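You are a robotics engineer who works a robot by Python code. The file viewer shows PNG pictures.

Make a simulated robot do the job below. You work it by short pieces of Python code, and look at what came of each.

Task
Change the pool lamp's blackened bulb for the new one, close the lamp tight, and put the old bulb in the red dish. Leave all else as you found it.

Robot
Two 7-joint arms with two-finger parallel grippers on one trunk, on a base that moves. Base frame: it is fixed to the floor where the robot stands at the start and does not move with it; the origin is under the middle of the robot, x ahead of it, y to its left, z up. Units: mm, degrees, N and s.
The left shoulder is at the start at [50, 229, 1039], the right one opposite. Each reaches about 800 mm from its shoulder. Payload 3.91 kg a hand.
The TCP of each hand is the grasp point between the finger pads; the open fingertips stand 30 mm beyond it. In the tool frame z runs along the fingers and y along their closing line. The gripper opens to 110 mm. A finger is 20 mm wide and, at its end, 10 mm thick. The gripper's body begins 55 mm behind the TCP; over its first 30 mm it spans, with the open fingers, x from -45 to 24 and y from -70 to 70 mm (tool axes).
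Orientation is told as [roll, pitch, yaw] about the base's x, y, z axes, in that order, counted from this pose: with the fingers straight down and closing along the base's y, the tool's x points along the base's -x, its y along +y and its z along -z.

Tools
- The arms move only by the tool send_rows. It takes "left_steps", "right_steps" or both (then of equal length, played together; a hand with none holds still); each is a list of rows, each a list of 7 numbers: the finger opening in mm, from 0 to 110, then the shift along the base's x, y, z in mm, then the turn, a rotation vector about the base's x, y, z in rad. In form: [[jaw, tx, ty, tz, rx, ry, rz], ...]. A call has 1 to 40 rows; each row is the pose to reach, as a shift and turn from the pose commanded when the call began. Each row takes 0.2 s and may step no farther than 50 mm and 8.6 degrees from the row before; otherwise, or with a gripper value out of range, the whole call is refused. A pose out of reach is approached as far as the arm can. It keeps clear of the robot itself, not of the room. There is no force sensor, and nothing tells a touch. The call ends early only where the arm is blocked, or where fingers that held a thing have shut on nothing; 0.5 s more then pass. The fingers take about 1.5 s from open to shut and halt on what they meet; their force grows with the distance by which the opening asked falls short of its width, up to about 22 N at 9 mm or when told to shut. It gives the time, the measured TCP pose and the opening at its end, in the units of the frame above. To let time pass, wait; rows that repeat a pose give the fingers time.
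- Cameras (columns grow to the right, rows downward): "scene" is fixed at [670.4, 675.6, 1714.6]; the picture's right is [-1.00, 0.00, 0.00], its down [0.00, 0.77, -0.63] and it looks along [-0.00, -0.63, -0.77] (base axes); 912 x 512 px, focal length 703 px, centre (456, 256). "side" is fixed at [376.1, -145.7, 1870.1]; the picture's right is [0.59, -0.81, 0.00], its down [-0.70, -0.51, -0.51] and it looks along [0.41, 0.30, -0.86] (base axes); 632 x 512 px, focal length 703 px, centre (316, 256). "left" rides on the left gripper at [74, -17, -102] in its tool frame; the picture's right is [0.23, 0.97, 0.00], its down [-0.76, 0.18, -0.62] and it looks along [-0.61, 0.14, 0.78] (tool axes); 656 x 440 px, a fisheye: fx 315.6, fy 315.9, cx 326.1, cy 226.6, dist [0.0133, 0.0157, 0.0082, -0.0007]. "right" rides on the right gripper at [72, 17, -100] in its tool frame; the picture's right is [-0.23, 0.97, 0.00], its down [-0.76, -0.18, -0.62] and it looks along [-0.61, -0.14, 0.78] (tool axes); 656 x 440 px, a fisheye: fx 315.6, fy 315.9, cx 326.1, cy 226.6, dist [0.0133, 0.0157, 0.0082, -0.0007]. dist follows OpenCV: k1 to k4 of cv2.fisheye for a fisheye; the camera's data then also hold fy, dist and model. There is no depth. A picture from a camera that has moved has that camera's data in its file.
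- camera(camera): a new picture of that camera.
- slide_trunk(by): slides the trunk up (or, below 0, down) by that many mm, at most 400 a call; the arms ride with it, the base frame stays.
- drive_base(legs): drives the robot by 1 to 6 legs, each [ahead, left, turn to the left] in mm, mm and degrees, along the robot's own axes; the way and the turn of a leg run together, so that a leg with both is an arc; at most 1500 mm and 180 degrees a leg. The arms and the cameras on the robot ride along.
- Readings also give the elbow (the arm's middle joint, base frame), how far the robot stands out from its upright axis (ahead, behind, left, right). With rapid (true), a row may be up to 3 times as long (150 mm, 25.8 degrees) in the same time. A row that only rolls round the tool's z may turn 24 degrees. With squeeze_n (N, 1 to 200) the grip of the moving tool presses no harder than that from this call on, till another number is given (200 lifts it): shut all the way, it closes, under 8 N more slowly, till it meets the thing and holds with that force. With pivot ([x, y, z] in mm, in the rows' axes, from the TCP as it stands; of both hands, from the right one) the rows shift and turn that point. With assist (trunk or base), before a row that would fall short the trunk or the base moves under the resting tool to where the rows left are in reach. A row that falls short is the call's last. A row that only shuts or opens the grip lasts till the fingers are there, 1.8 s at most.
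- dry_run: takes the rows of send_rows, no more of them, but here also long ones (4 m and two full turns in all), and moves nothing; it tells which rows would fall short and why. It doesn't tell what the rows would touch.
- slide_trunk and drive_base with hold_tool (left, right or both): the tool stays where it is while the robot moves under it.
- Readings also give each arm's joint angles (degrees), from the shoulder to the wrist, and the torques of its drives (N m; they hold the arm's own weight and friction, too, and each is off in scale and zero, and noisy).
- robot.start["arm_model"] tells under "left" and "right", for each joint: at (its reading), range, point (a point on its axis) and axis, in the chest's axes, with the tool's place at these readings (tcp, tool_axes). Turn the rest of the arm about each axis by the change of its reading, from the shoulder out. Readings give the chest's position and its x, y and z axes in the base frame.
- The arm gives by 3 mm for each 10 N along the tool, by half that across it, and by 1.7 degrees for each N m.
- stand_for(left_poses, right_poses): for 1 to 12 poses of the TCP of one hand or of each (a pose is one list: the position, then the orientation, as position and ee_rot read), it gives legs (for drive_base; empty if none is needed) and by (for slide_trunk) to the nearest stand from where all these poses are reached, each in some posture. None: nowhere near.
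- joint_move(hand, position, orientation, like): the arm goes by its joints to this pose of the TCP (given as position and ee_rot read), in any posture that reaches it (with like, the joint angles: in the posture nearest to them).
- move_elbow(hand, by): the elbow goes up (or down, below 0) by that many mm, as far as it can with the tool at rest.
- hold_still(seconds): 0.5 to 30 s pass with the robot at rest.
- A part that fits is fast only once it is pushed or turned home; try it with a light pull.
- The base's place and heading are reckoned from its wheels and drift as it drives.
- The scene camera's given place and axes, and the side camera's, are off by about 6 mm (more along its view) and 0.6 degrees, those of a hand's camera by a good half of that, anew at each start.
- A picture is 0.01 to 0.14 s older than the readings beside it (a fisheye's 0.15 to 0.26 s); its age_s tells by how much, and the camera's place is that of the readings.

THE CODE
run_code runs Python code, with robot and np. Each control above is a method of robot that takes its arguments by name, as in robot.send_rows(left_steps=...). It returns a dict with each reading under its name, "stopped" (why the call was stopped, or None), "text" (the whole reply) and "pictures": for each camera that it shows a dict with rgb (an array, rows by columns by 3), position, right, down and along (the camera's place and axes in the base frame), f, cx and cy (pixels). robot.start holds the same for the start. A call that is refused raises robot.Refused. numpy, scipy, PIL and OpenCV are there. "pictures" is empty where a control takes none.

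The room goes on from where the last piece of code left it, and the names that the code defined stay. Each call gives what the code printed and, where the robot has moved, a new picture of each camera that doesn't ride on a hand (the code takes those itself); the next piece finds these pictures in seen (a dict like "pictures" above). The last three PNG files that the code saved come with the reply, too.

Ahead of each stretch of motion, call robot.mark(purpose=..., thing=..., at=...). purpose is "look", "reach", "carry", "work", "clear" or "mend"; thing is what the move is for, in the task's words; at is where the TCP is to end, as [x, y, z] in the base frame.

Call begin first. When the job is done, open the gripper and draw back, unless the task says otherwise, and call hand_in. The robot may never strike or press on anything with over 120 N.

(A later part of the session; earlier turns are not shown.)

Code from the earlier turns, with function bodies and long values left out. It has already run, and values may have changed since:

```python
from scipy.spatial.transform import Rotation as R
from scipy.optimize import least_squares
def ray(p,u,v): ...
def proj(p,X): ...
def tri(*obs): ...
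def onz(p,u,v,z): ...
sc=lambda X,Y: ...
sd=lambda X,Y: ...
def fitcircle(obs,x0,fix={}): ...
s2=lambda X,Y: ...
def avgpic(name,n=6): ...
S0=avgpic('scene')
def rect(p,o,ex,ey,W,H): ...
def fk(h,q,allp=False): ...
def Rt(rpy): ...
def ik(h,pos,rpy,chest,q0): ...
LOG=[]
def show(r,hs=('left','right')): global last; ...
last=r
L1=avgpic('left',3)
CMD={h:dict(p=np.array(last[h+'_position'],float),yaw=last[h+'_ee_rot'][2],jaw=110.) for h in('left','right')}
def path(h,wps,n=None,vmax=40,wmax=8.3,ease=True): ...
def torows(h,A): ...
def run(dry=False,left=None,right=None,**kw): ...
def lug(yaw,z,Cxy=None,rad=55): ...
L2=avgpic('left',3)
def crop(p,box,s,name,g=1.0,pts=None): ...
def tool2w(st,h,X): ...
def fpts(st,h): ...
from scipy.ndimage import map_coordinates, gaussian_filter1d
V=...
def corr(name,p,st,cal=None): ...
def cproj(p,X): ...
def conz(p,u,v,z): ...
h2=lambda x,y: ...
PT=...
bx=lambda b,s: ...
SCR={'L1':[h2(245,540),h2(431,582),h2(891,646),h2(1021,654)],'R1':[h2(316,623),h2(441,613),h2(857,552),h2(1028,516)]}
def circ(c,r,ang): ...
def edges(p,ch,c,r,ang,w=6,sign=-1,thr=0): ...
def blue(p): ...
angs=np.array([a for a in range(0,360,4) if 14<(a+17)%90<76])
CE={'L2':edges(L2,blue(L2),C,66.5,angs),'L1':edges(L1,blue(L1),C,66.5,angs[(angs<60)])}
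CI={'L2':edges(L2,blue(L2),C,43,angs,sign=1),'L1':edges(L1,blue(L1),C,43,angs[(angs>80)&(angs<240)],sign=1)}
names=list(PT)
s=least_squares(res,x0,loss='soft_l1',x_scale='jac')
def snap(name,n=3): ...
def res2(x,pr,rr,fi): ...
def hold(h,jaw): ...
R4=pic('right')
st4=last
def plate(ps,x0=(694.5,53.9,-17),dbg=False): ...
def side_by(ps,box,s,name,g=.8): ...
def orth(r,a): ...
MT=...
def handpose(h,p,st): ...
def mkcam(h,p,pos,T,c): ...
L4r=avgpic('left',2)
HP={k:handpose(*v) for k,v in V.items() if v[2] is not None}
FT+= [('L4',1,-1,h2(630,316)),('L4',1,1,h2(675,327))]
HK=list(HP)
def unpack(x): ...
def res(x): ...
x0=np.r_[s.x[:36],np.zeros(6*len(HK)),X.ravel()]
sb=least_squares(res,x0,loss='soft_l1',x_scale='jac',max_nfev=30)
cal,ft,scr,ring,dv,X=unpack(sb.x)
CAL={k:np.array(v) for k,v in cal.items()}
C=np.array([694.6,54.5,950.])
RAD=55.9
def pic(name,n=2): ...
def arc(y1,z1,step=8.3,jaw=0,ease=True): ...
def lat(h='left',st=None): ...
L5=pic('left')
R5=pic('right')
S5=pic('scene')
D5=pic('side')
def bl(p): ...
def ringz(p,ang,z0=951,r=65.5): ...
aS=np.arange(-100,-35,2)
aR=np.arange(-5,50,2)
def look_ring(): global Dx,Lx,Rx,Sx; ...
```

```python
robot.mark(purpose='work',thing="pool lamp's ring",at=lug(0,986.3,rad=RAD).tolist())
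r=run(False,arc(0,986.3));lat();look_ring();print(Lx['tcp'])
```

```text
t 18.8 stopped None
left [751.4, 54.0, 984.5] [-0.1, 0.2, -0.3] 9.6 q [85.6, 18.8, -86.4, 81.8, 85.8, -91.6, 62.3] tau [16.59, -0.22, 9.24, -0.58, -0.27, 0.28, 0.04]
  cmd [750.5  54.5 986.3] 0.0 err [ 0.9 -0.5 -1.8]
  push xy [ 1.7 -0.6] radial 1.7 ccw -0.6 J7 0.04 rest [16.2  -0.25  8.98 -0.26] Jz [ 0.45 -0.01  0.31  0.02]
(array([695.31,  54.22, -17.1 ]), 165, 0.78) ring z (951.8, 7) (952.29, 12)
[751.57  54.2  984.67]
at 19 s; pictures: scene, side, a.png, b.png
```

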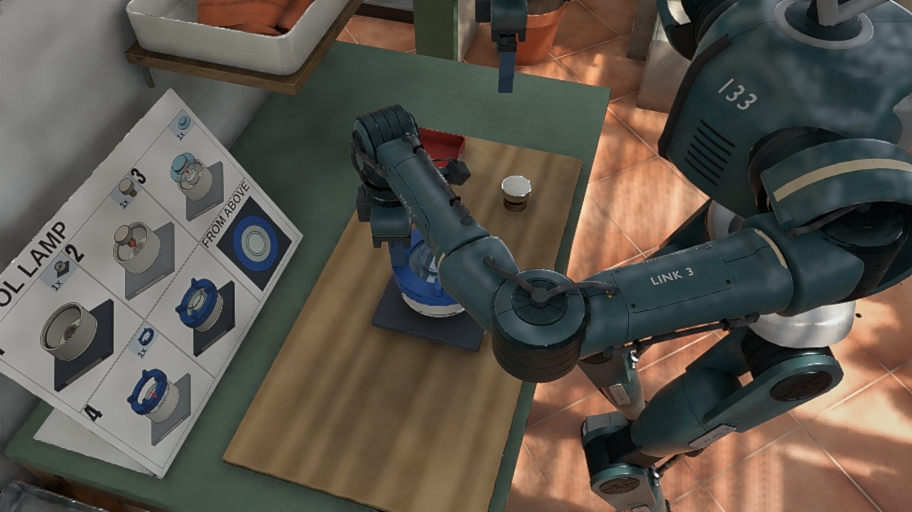

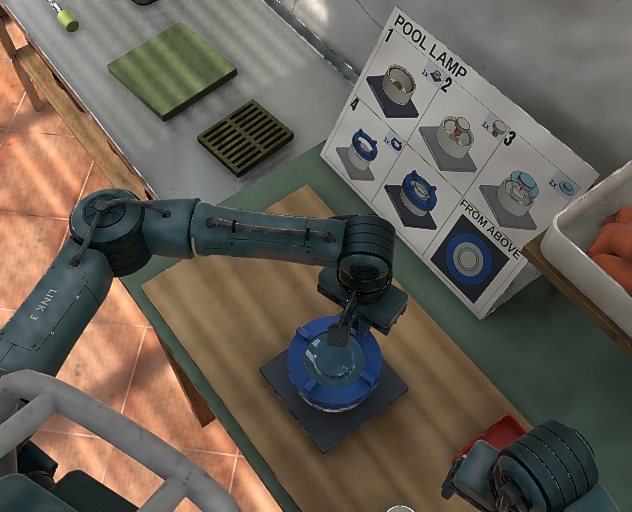

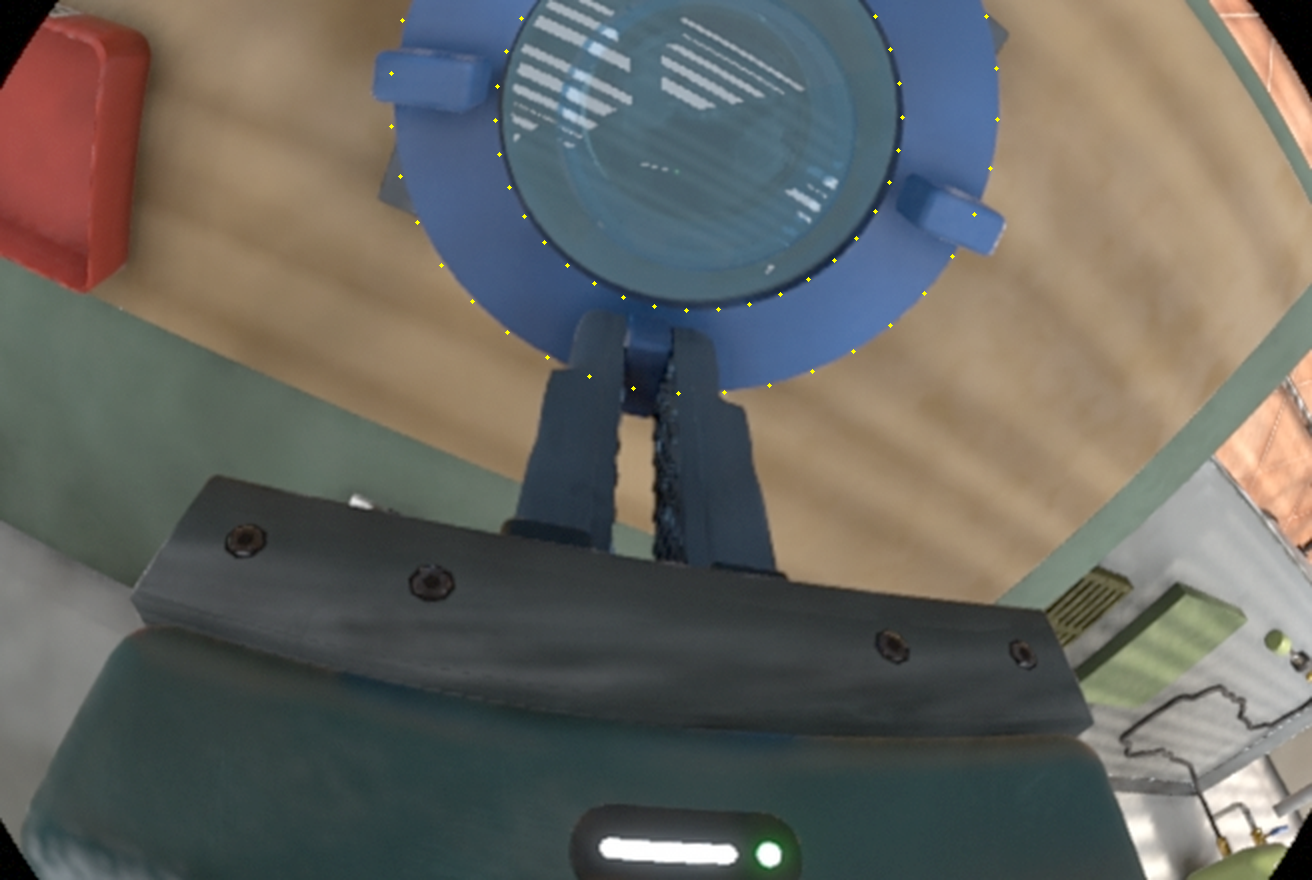

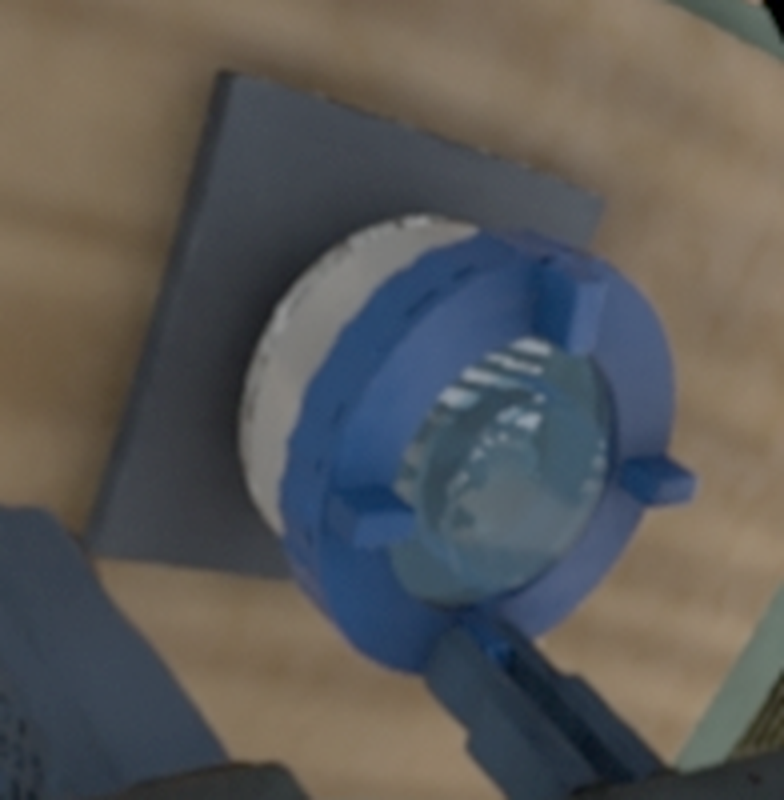

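```python
C[:2]=[694.9,54.6]
A=arc(88,987.5);run(True,A)
robot.mark(purpose='work',thing="pool lamp's ring",at=A[-1][:3].tolist())
r=run(False,A);lat();look_ring();print(Lx['tcp'])
```

```text
every row is in reach
t 21.4 stopped None
left [698.2, 110.2, 985.5] [0.1, 0.3, 87.6] 9.6 q [84.4, 32.7, -84.9, 101.1, 85.9, -92.8, 155.4] tau [14.45, -0.22, 10.05, 0.25, -0.16, 0.48, 0.19]
  cmd [696.9 110.5 987.5] 88.0 err [ 1.3 -0.3 -2. ]
  push xy [ 1.5 -1.8] radial -1.7 ccw -1.6 J7 0.19 rest [14.11  0.35  9.57  0.39] Jz [ 0.4  -0.01  0.32  0.02]
(array([695.4 ,  54.24, -16.99]), 156, 0.83) ring z None (952.66, 24)
[699.29 110.06 984.91]
at 21 s; pictures: scene, side, a.png, b.png
```

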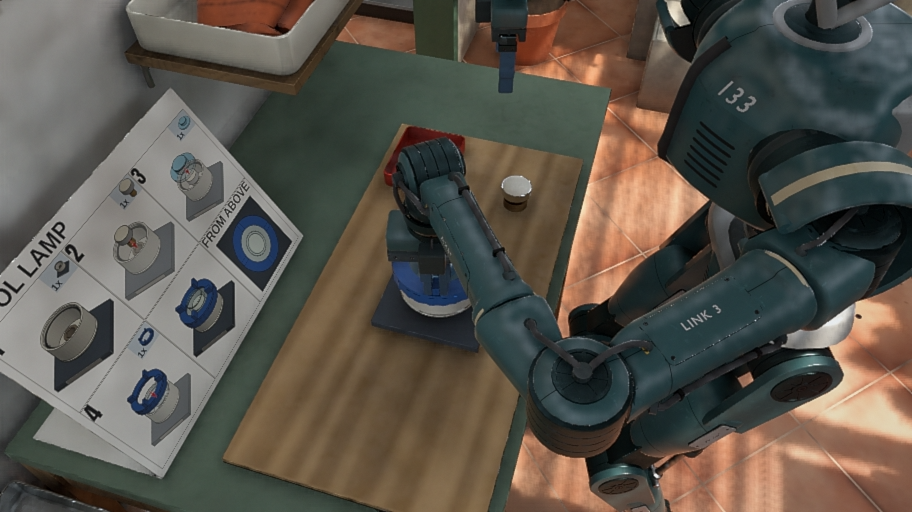

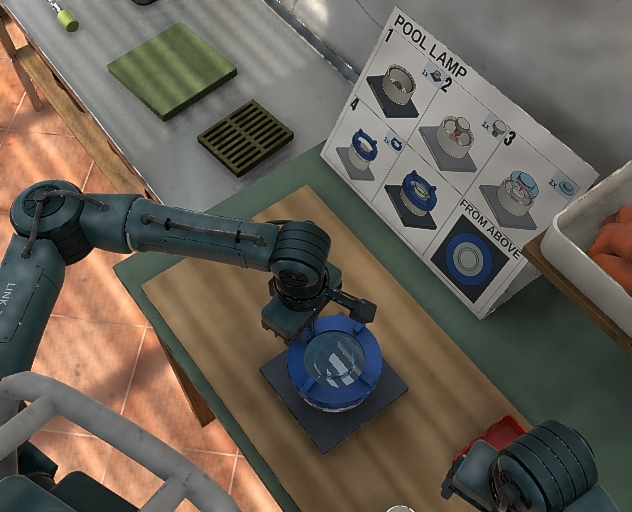

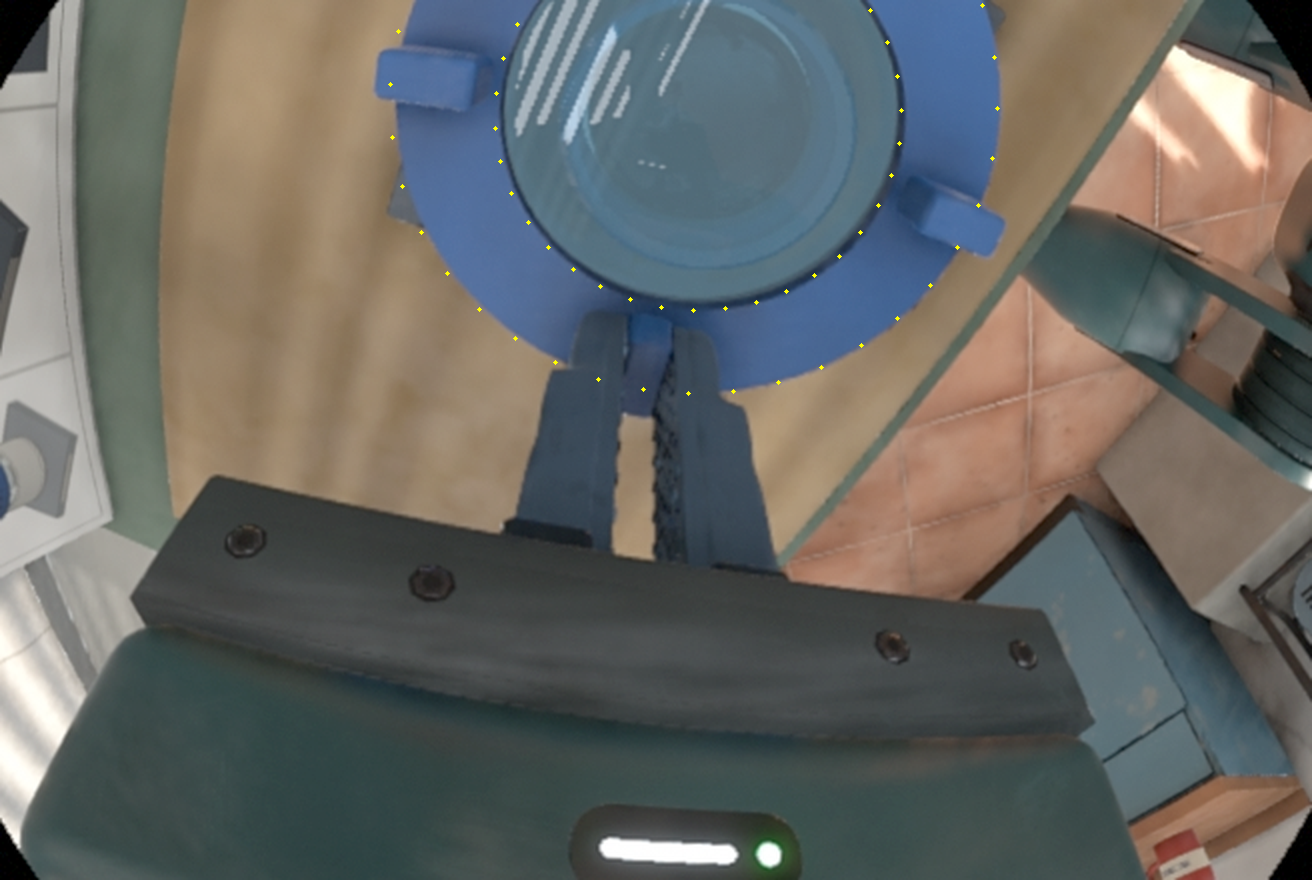

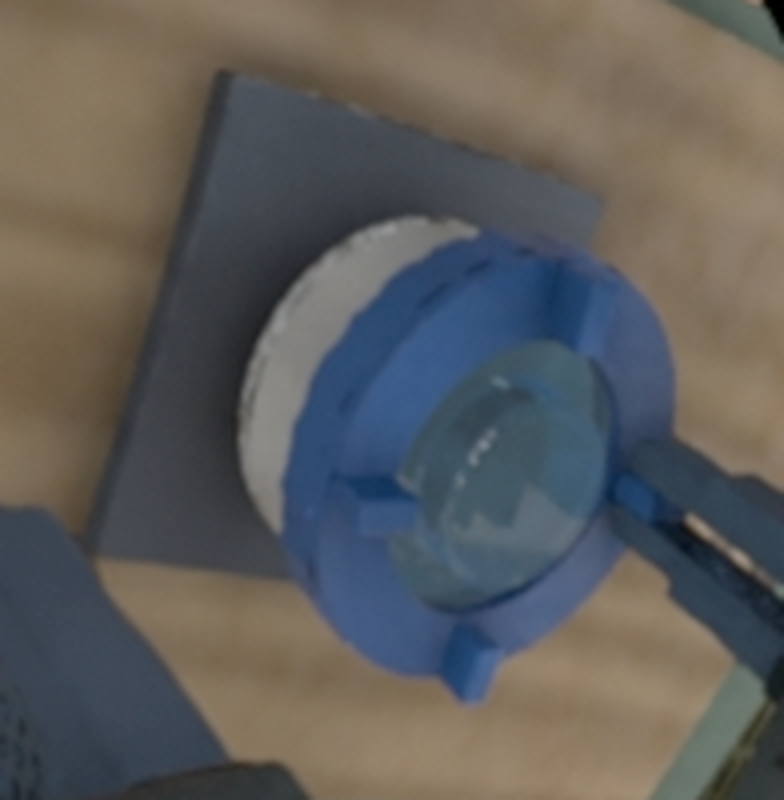

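```python
C[:2]=[694.6,54.8]
def regrip(y1,z1,jaw=32):
    c=CMD['left'];p0=c['p'].copy();y0=c['yaw'];p1=lug(y1,z1,rad=RAD);zt=max(p0[2],z1)+21
    n=int(np.ceil(abs(y1-y0)/19))+2;v=np.ones(n);v[[0,-1]]=.3;v[[1,-2]]=.7;f=np.cumsum(v)/v.sum()
    A=[np.r_[p0,y0,jaw],np.r_[p0[:2],zt-10,y0,jaw],np.r_[p0[:2],zt-2,y0,jaw]]
    A+=[np.r_[p0[:2]+(p1-p0)[:2]*a,zt+4*np.sin(np.pi*a),y0+(y1-y0)*a,jaw] for a in f]
    return np.array(A),np.array([np.r_[p1[:2],z1+12,y1,jaw],np.r_[p1[:2],z1+4,y1,jaw],np.r_[p1,y1,jaw],np.r_[p1,y1,0]])
A,B=regrip(-183,985.0)
robot.mark(purpose='reach',thing="pool lamp's ring",at=B[-1][:3].tolist())
r=run(False,A,rapid=True);lat()
Lx=pic('left');print(Lx['tcp'])
def lugpts(y,z): 
    a=np.radians(y);return np.array([np.r_[C[:2]+[.8,-.3]+rr*np.array([np.cos(a+k),np.sin(a+k)])+t*np.array([-np.sin(a+k),np.cos(a+k)]),z] for k in np.arange(4)*np.pi/2 for rr in(45,65) for t in(-5.5,5.5)])
crop(Lx,(0,0,656,440),2,'a.png',.7,lugpts(-183,967))
```

```text
t 26.2 stopped None
left [638.8, 55.2, 1008.4] [-0.3, -0.1, 177.0] 32.2 q [87.3, 26.3, -85.2, 109.8, 88.9, -94.4, -99.9] tau [11.56, -0.63, 7.06, -0.46, -0.04, -0.08, -0.03]
  cmd [ 638.8   57.7 1008.5] -183.0 err [ 0.  -2.5 -0.1]
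  push xy [0.1 0.4] radial -0.1 ccw -0.4 J7 -0.03 rest [11.53 -0.79  7.11 -0.4 ] Jz [ 0.34 -0.01  0.31  0.01]
[ 639.4    54.78 1007.86]
at 26 s; pictures: scene, side, a.png
```

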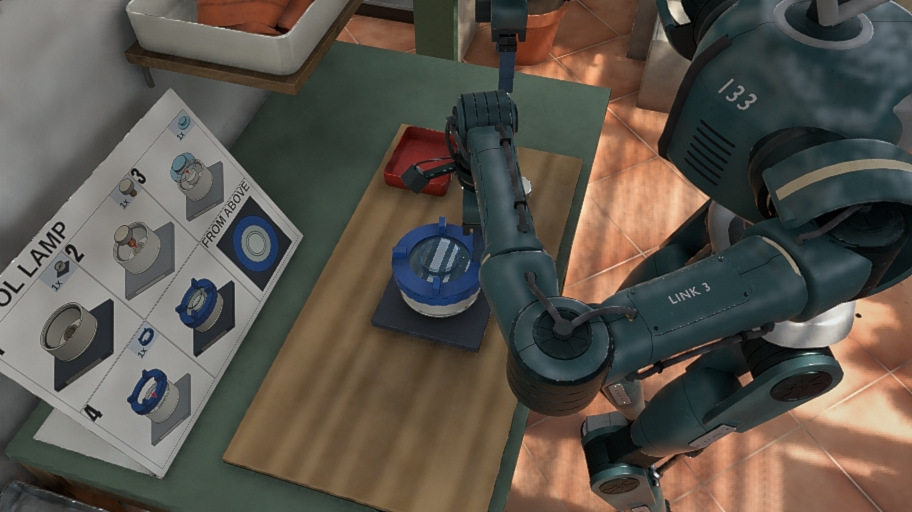

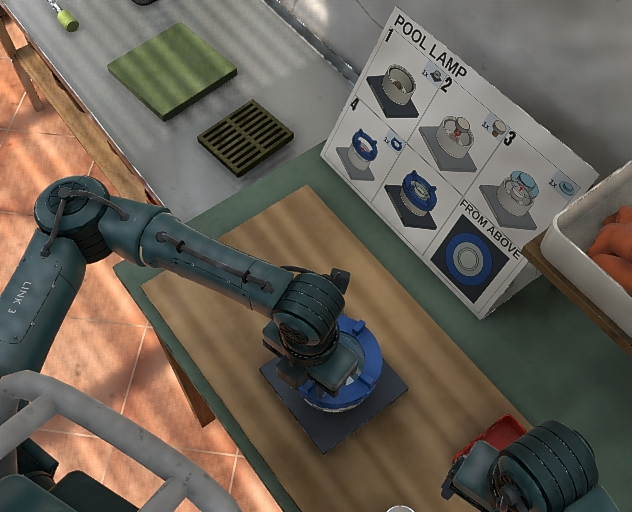

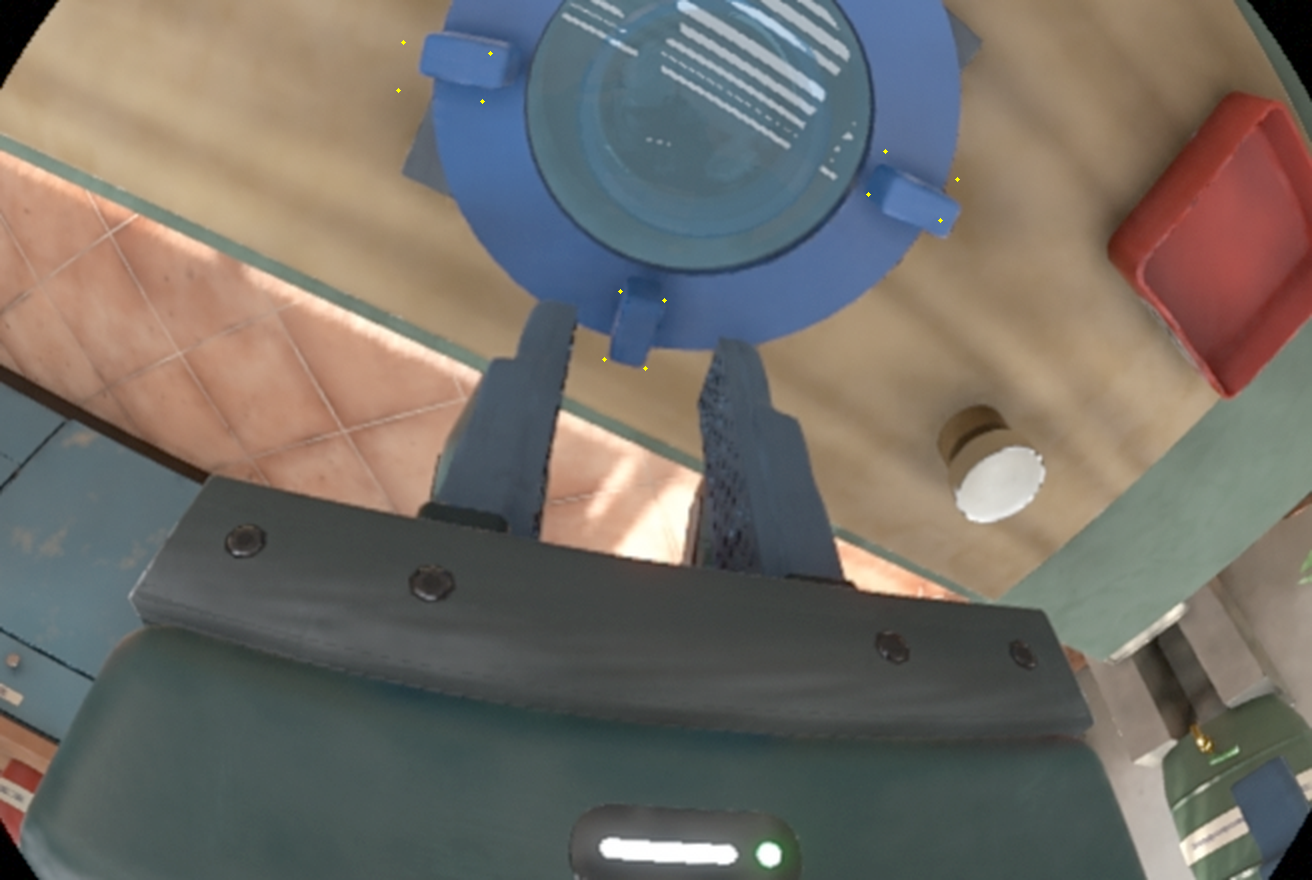

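```python
def toolcam(p):
    h=p['hand'];return mkcam(h,p,np.zeros(3),np.diag([1.,-1,-1]),CAL[h])   # frame: x=tool x, z up
def ring_tool(p,z0=-31.2,tilt=False):
    q=toolcam(p);c=np.array([55.9,0,z0]);an=np.array([a for a in range(0,360,3) if 15<a%90<75 and abs(a-180)>30])
    for w in(6,3):
        eo=edges(q,blue(q),c,65.5,an,w=w,thr=.3);ei=edges(q,blue(q),c,42.5,an,w=w,sign=1,thr=.3)
        ro=[ray(q,u-.5,v-.5) for u,v in np.vstack([eo,ei])];D=np.array([d for o,d in ro]);o=ro[0][0];rr=np.r_[[65.5]*len(eo),[42.5]*len(ei)]
        def f(x):
            n=np.r_[x[3:5],1] if tilt else np.array([0,0,1.]);X=o+D*(((x[:3]-o)@n)/(D@n))[:,None];return np.linalg.norm(X-x[:3],axis=1)-rr
        s=least_squares(f,np.r_[c,0,0] if tilt else c,loss='soft_l1',f_scale=.2);c=s.x[:3]
    # lug angle from the parts of the side lugs that stand out beyond the rim
    out=[]
    for a0 in(90,270):
        aa=np.arange(a0-14,a0+14,.1);uv=cproj(q,circ(c+[0,0,14],63,aa));b=map_coordinates(blue(q),[uv[:,1]-.5,uv[:,0]-.5],order=1)
        w=b>(b.max()+b.min())/2;out.append(aa[w].mean()-a0)
    return s.x.round(2),np.round(out,1),round(float(np.median(abs(s.fun))),2)
print(ring_tool(L5),ring_tool({**L4r,'hand':'left'}),ring_tool({**L2,'hand':'left'},-69),ring_tool(Lx,-55),sep='\n')
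```

```text
(array([ 55.93,  -0.23, -31.26]), array([ 0.3, -0.4]), 0.1)
(array([ 55.96,   0.2 , -31.27]), array([ 0.3, -0.2]), 0.09)
(array([ 53.26,  -0.28, -68.44]), array([ 0.2, -0.2]), 0.08)
(array([ 55.54,  -1.83, -54.25]), array([-3.5, -3.8]), 0.09)
at 26 s; pictures: none, as the robot has not moved
```

```python
Lx=pic('left');Rx=pic('right');Sx=pic('scene');Dx=pic('side');print(plate([Sx,Dx]));print(last['text'])
print(ring_tool(Lx,-55),Lx['tcp'],Rx['tcp'],R5['tcp'])
LM=dict(zip(names,X))
crop(Lx,(0,0,656,440),2,'a.png',.7,X);crop(Rx,(0,0,656,440),2,'b.png',.7,X)
side_by([S0,Sx],(365,210,515,360),5,'c.png')
print([ (l['robot x, y, heading'],l['chest position'],l['chest axes'][0]) for l in LOG])
```

```text
(array([695.43,  54.11, -17.18]), 168, 0.81)
time: 26.2
left_position: [638.8, 55.2, 1008.4]
left_ee_rot: [-0.3, -0.1, 177.0]
left_gripper_width: 32.2
left_joint angles: [87.3, 26.3, -85.2, 109.8, 88.9, -94.4, -99.9]
left_joint torques: [11.56, -0.63, 7.06, -0.46, -0.04, -0.08, -0.03]
left_elbow: [583.7, 351.0, 1176.1]
right_position: [599.8, -215.4, 1101.0]
right_ee_rot: [-0.1, 0.1, -0.2]
right_gripper_width: 91.5
right_joint angles: [108.2, 58.4, -89.4, 124.9, -72.8, 97.7, -111.9]
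right_joint torques: [7.65, -1.83, 5.65, -0.47, 0.02, 0.1, 0.06]
right_elbow: [469.6, -481.9, 1244.7]
left joints allow a turn about the tool's z of: [70.0, -270.0]
trunk travel left (down, up): [-409.0, 94.0]
robot x, y, heading: [243.5, -0.2, 0.4]
stands out: [492.0, 295.0, 405.0, 541.0]
chest position: [247.6, -0.9, 1188.9]
chest axes: [[1.0, 0.0034, 0.0], [-0.0034, 1.0, 0.0], [0.0, 0.0, 1.0]]
(array([ 55.49,  -1.86, -54.27]), array([-3.6, -3.8]), 0.1) [ 639.4    54.78 1007.86] [ 599.31 -214.98 1101.04] [ 598.8  -214.37 1101.55]
[([243.5, -0.2, 0.4], [247.7, 0.1, 1189.3], [1.0, 0.0034, 0.0]), ([243.5, -0.2, 0.4], [248.1, 1.1, 1188.8], [1.0, 0.0035, -0.0001]), ([243.5, -0.3, 0.4], [248.0, 1.2, 1188.8], [1.0, 0.0033, 0.0001]), ([243.5, -0.2, 0.4], [247.6, 0.3, 1189.5], [1.0, 0.0036, 0.0002]), ([243.5, -0.3, 0.4], [247.7, -0.2, 1189.5], [1.0, 0.0034, 0.0]), ([243.4, -0.2, 0.4], [247.9, 0.2, 1186.5], [1.0, 0.0034, -0.0001]), ([243.5, -0.2, 0.4], [247.6, -0.9, 1188.9], [1.0, 0.0034, 0.0])]
at 26 s; pictures: a.png, b.png, c.png
```

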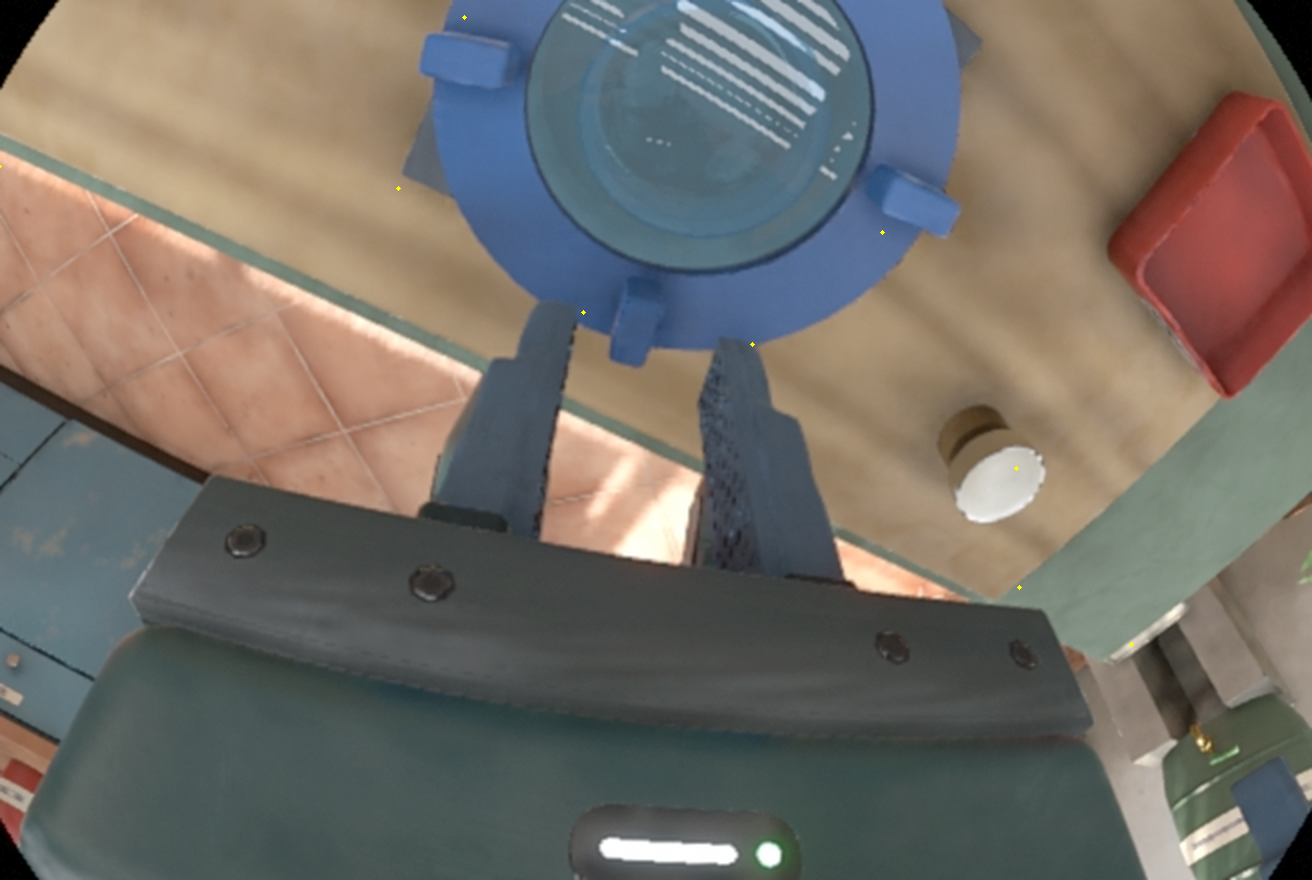

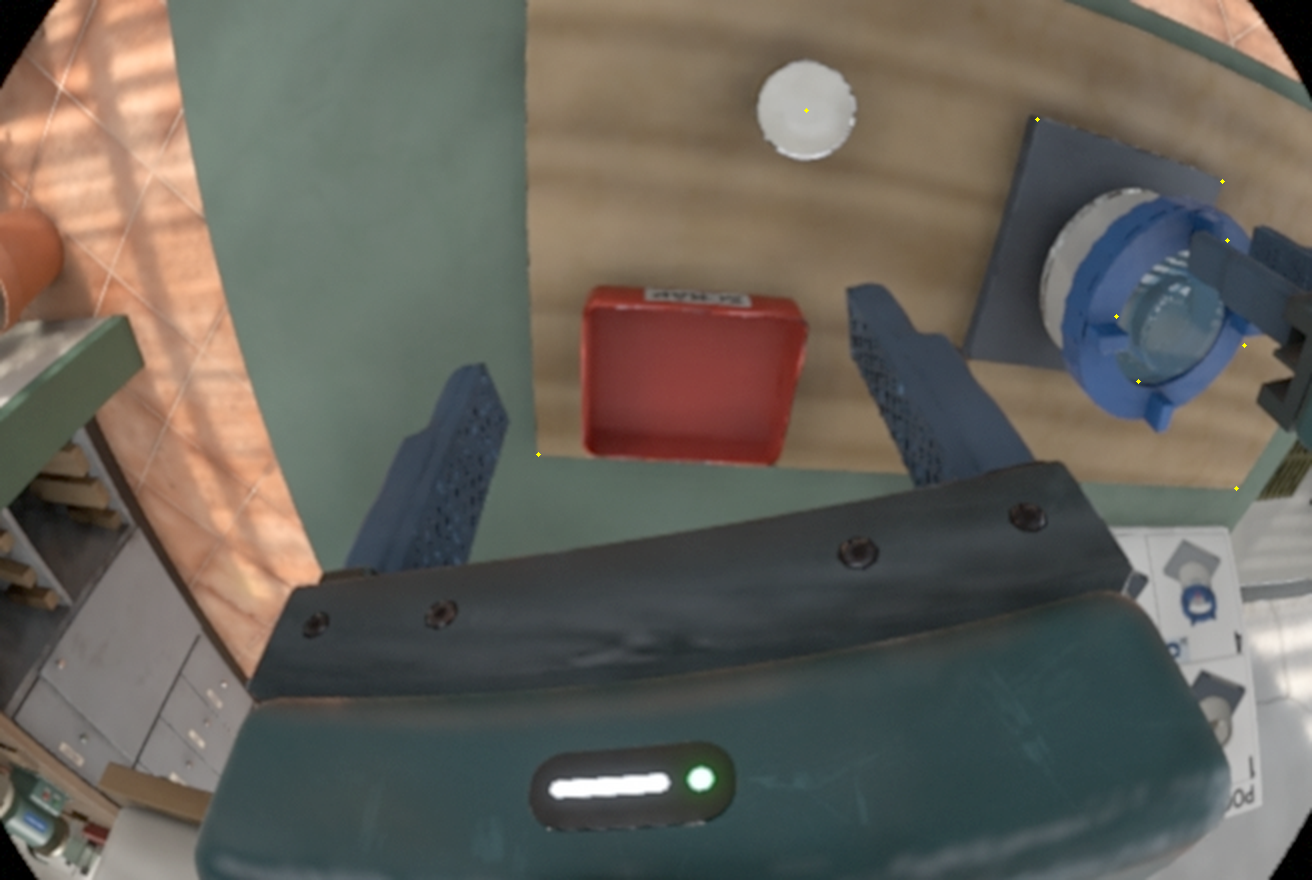

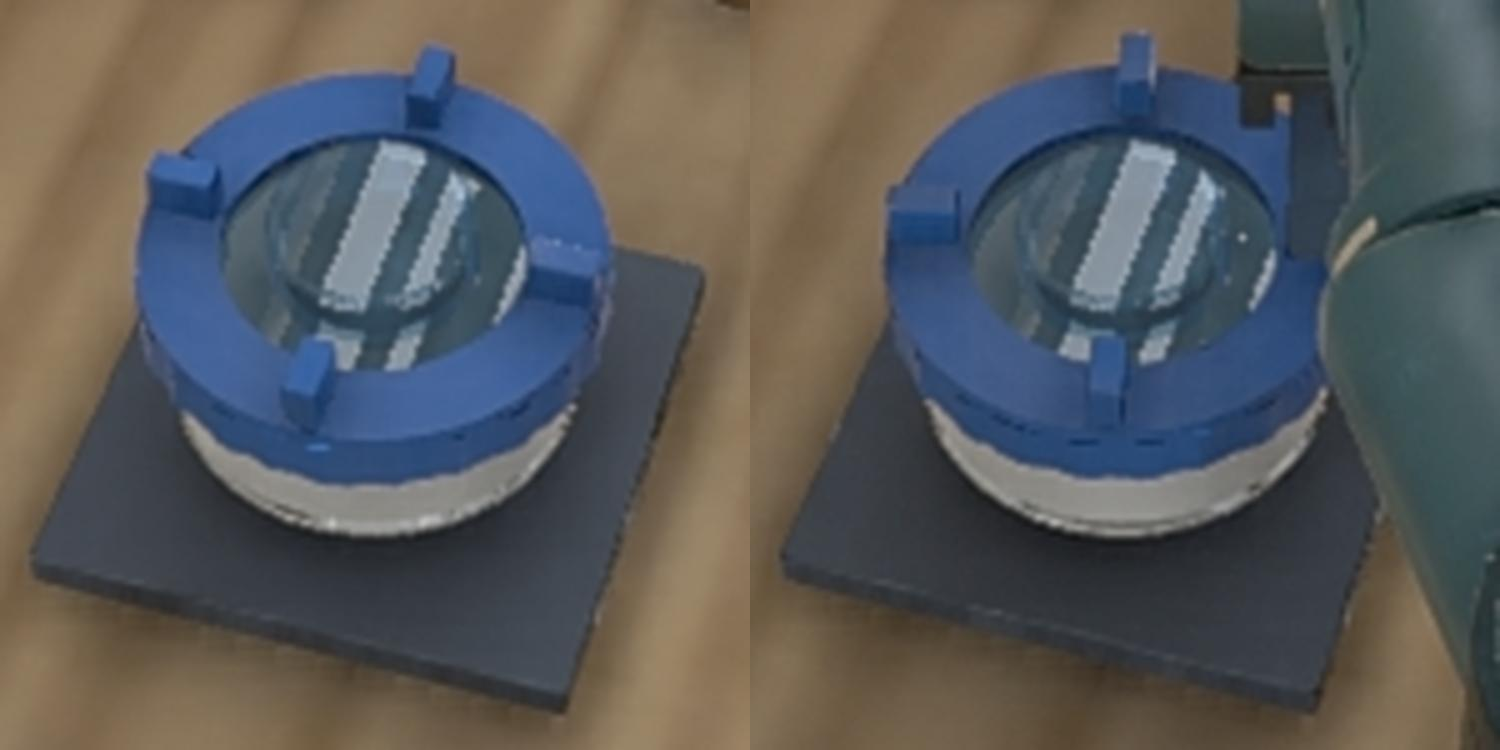

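```python
r=run(False,B);lat();Lx=pic('left');rt=ring_tool(Lx);print(rt,Lx['tcp'])
if 8<r['left_gripper_width']<11 and abs(rt[0][0]-RAD)<1.5:
    A=arc(-95,987.8)
    robot.mark(purpose='work',thing="pool lamp's ring",at=A[-1][:3].tolist())
    r=run(False,A);lat();look_ring();print(Lx['tcp'],ring_tool(Lx,tilt=True))
```

```text
t 27.8 stopped None
left [638.6, 57.5, 983.3] [-0.2, -0.1, 177.2] 9.1 q [84.8, 26.5, -87.0, 109.8, 85.9, -92.5, -99.8] tau [11.67, -0.25, 7.12, 0.31, -0.02, 0.27, -0.11]
  cmd [638.8  57.7 985. ] -183.0 err [-0.2 -0.2 -1.7]
  push xy [ 0.2 -1.2] radial -0.3 ccw 1.2 J7 -0.11 rest [11.61  0.15  6.87  0.29] Jz [ 0.34 -0.02  0.31  0.02]
(array([ 56.3 ,   0.81, -30.08]), array([1. , 0.5]), 0.09) [639.2   57.4  983.34]
t 30.7 stopped None
left [689.7, -0.1, 985.6] [-0.2, 0.0, -94.6] 9.1 q [84.3, 13.8, -85.6, 90.8, 84.7, -93.2, -18.2] tau [16.77, -1.44, 9.84, -0.17, -0.48, 0.45, -0.07]
  cmd [689.7  -0.9 987.8] -95.0 err [-0.   0.8 -2.2]
  push xy [ 2.7 -1.5] radial 1.3 ccw 2.8 J7 -0.07 rest [16.16 -1.43  9.36  0.39] Jz [ 0.39 -0.02  0.32  0.03]
(array([695.45,  54.25, -17.  ]), 154, 0.76) ring z (954.21, 22) None
[690.    -1.25 985.78] (array([ 56.28,   0.18, -30.23,   0.  ,   0.01]), array([ 0.1, -0.1]), 0.06)
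at 31 s; pictures: scene, side, a.png, b.png
```

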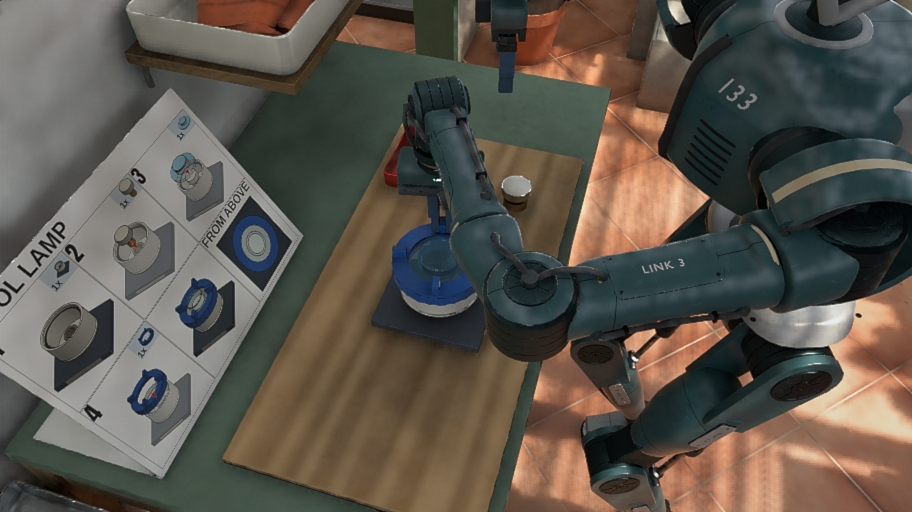

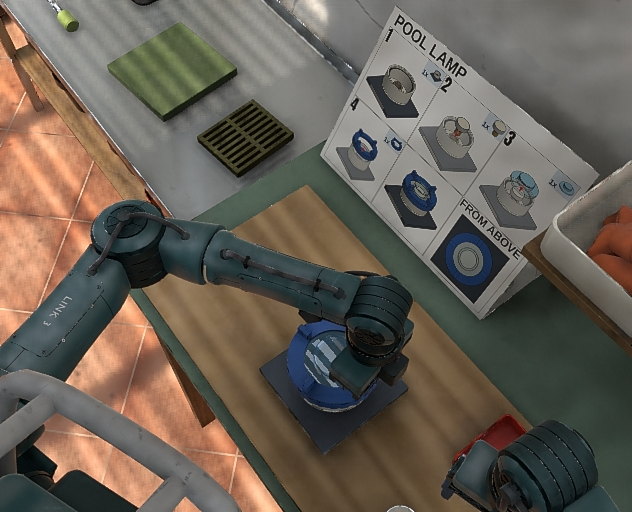

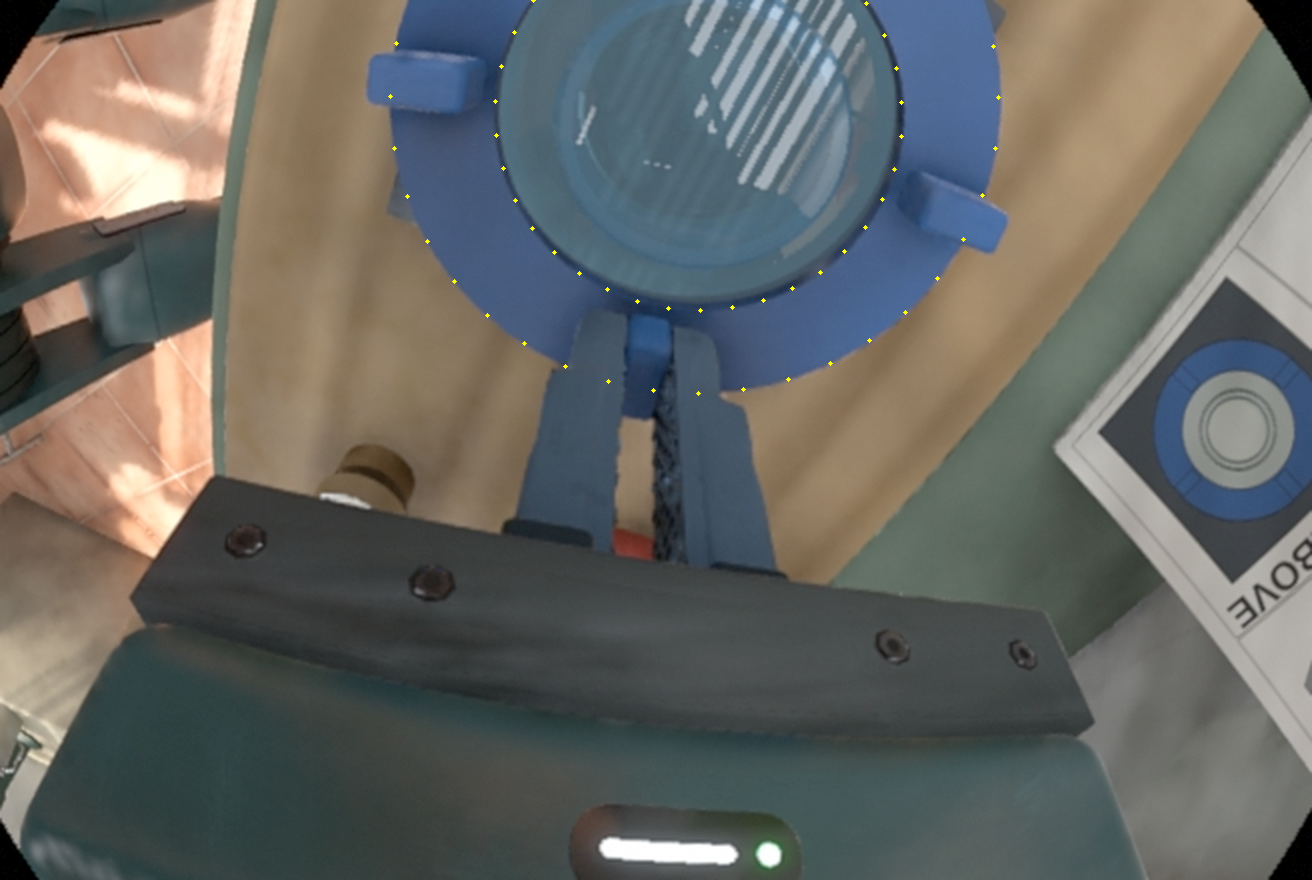

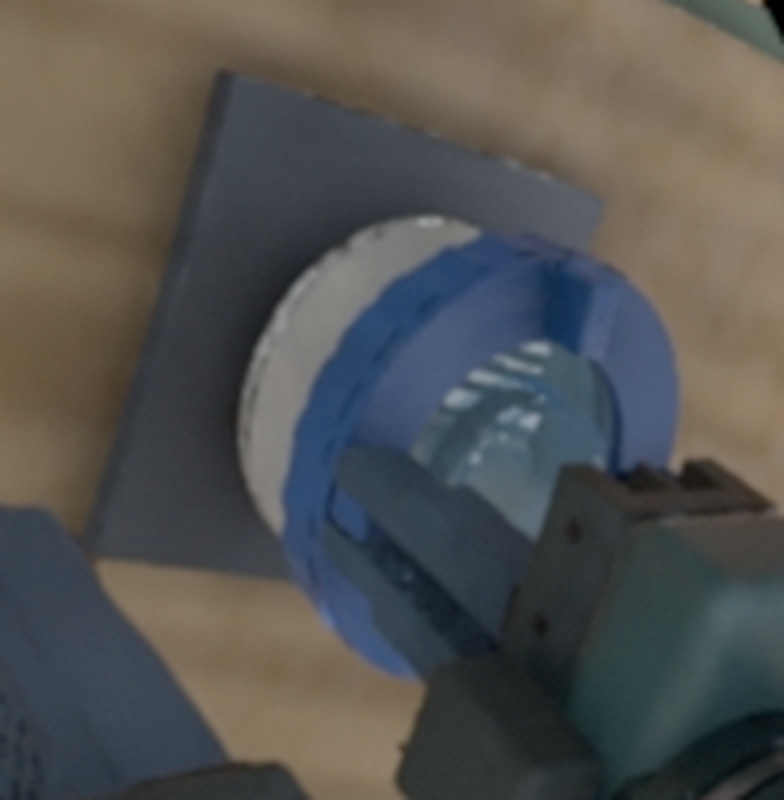

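```python
RAD=56.1
def fz():
    st=last;t,T,pts,axs=fk('left',st['left_joint angles'],True);tip=t+25*T[:,2]
    J=np.array([np.cross(axs[i],tip-pts[i])/1000 for i in range(7)]);tau=np.array(st['left_joint torques'])
    F=np.linalg.solve(J[4:6,:2],tau[4:6]);return round(float((tau[2]-J[2,:2]@F)/J[2,2]-22.3),1)
for y,z in((-5,988.4),(86,989.4)):
    A=arc(y,z)
    robot.mark(purpose='work',thing="pool lamp's ring",at=A[-1][:3].tolist())
    r=run(False,A);lat();look_ring();print(Lx['tcp'],ring_tool(Lx,tilt=True),'pull',fz())
    if fz()<3.5 or r['stopped']: break
```

```text
t 33.4 stopped None
left [750.5, 48.8, 985.5] [-0.2, 0.3, -5.2] 9.5 q [82.7, 17.7, -81.8, 81.2, 82.4, -94.9, 57.4] tau [16.8, 0.34, 9.52, -0.47, -0.77, 0.51, 0.12]
  cmd [750.5  49.9 988.4] -5.0 err [ 0.  -1.1 -2.9]
  push xy [ 4.3 -0.5] radial 4.3 ccw -0.1 J7 0.12 rest [15.82 -0.21  9.06  0.43] Jz [ 0.45 -0.02  0.31  0.04]
(array([695.42,  54.14, -17.12]), 164, 0.84) ring z (954.36, 10) (954.63, 14)
[750.78  48.67 985.67] (array([ 56.1 ,  -0.4 , -30.51,   0.  ,   0.  ]), array([-0.8, -0.5]), 0.05) pull 7.0
t 36.1 stopped None
left [698.4, 110.2, 987.4] [0.0, -0.1, 86.2] 9.5 q [79.1, 31.8, -78.1, 100.9, 82.0, -97.8, 153.6] tau [17.22, -1.97, 12.53, 1.56, 0.25, 0.62, 0.1]
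  cmd [698.5 110.8 989.4] 86.0 err [-0.1 -0.6 -2. ]
  push xy [ 0.  -3.1] radial -3.1 ccw -0.2 J7 0.1 rest [17.22 -0.61 12.14  1.12] Jz [ 0.4  -0.02  0.31  0.04]
(array([695.35,  54.27, -17.06]), 155, 0.86) ring z None (955.5, 23)
[699.54 110.5  987.52] (array([ 56.2 ,  -0.55, -30.41,  -0.  ,  -0.  ]), array([-0.6, -0.6]), 0.06) pull 16.6
at 36 s; pictures: scene, side, a.png, b.png
```

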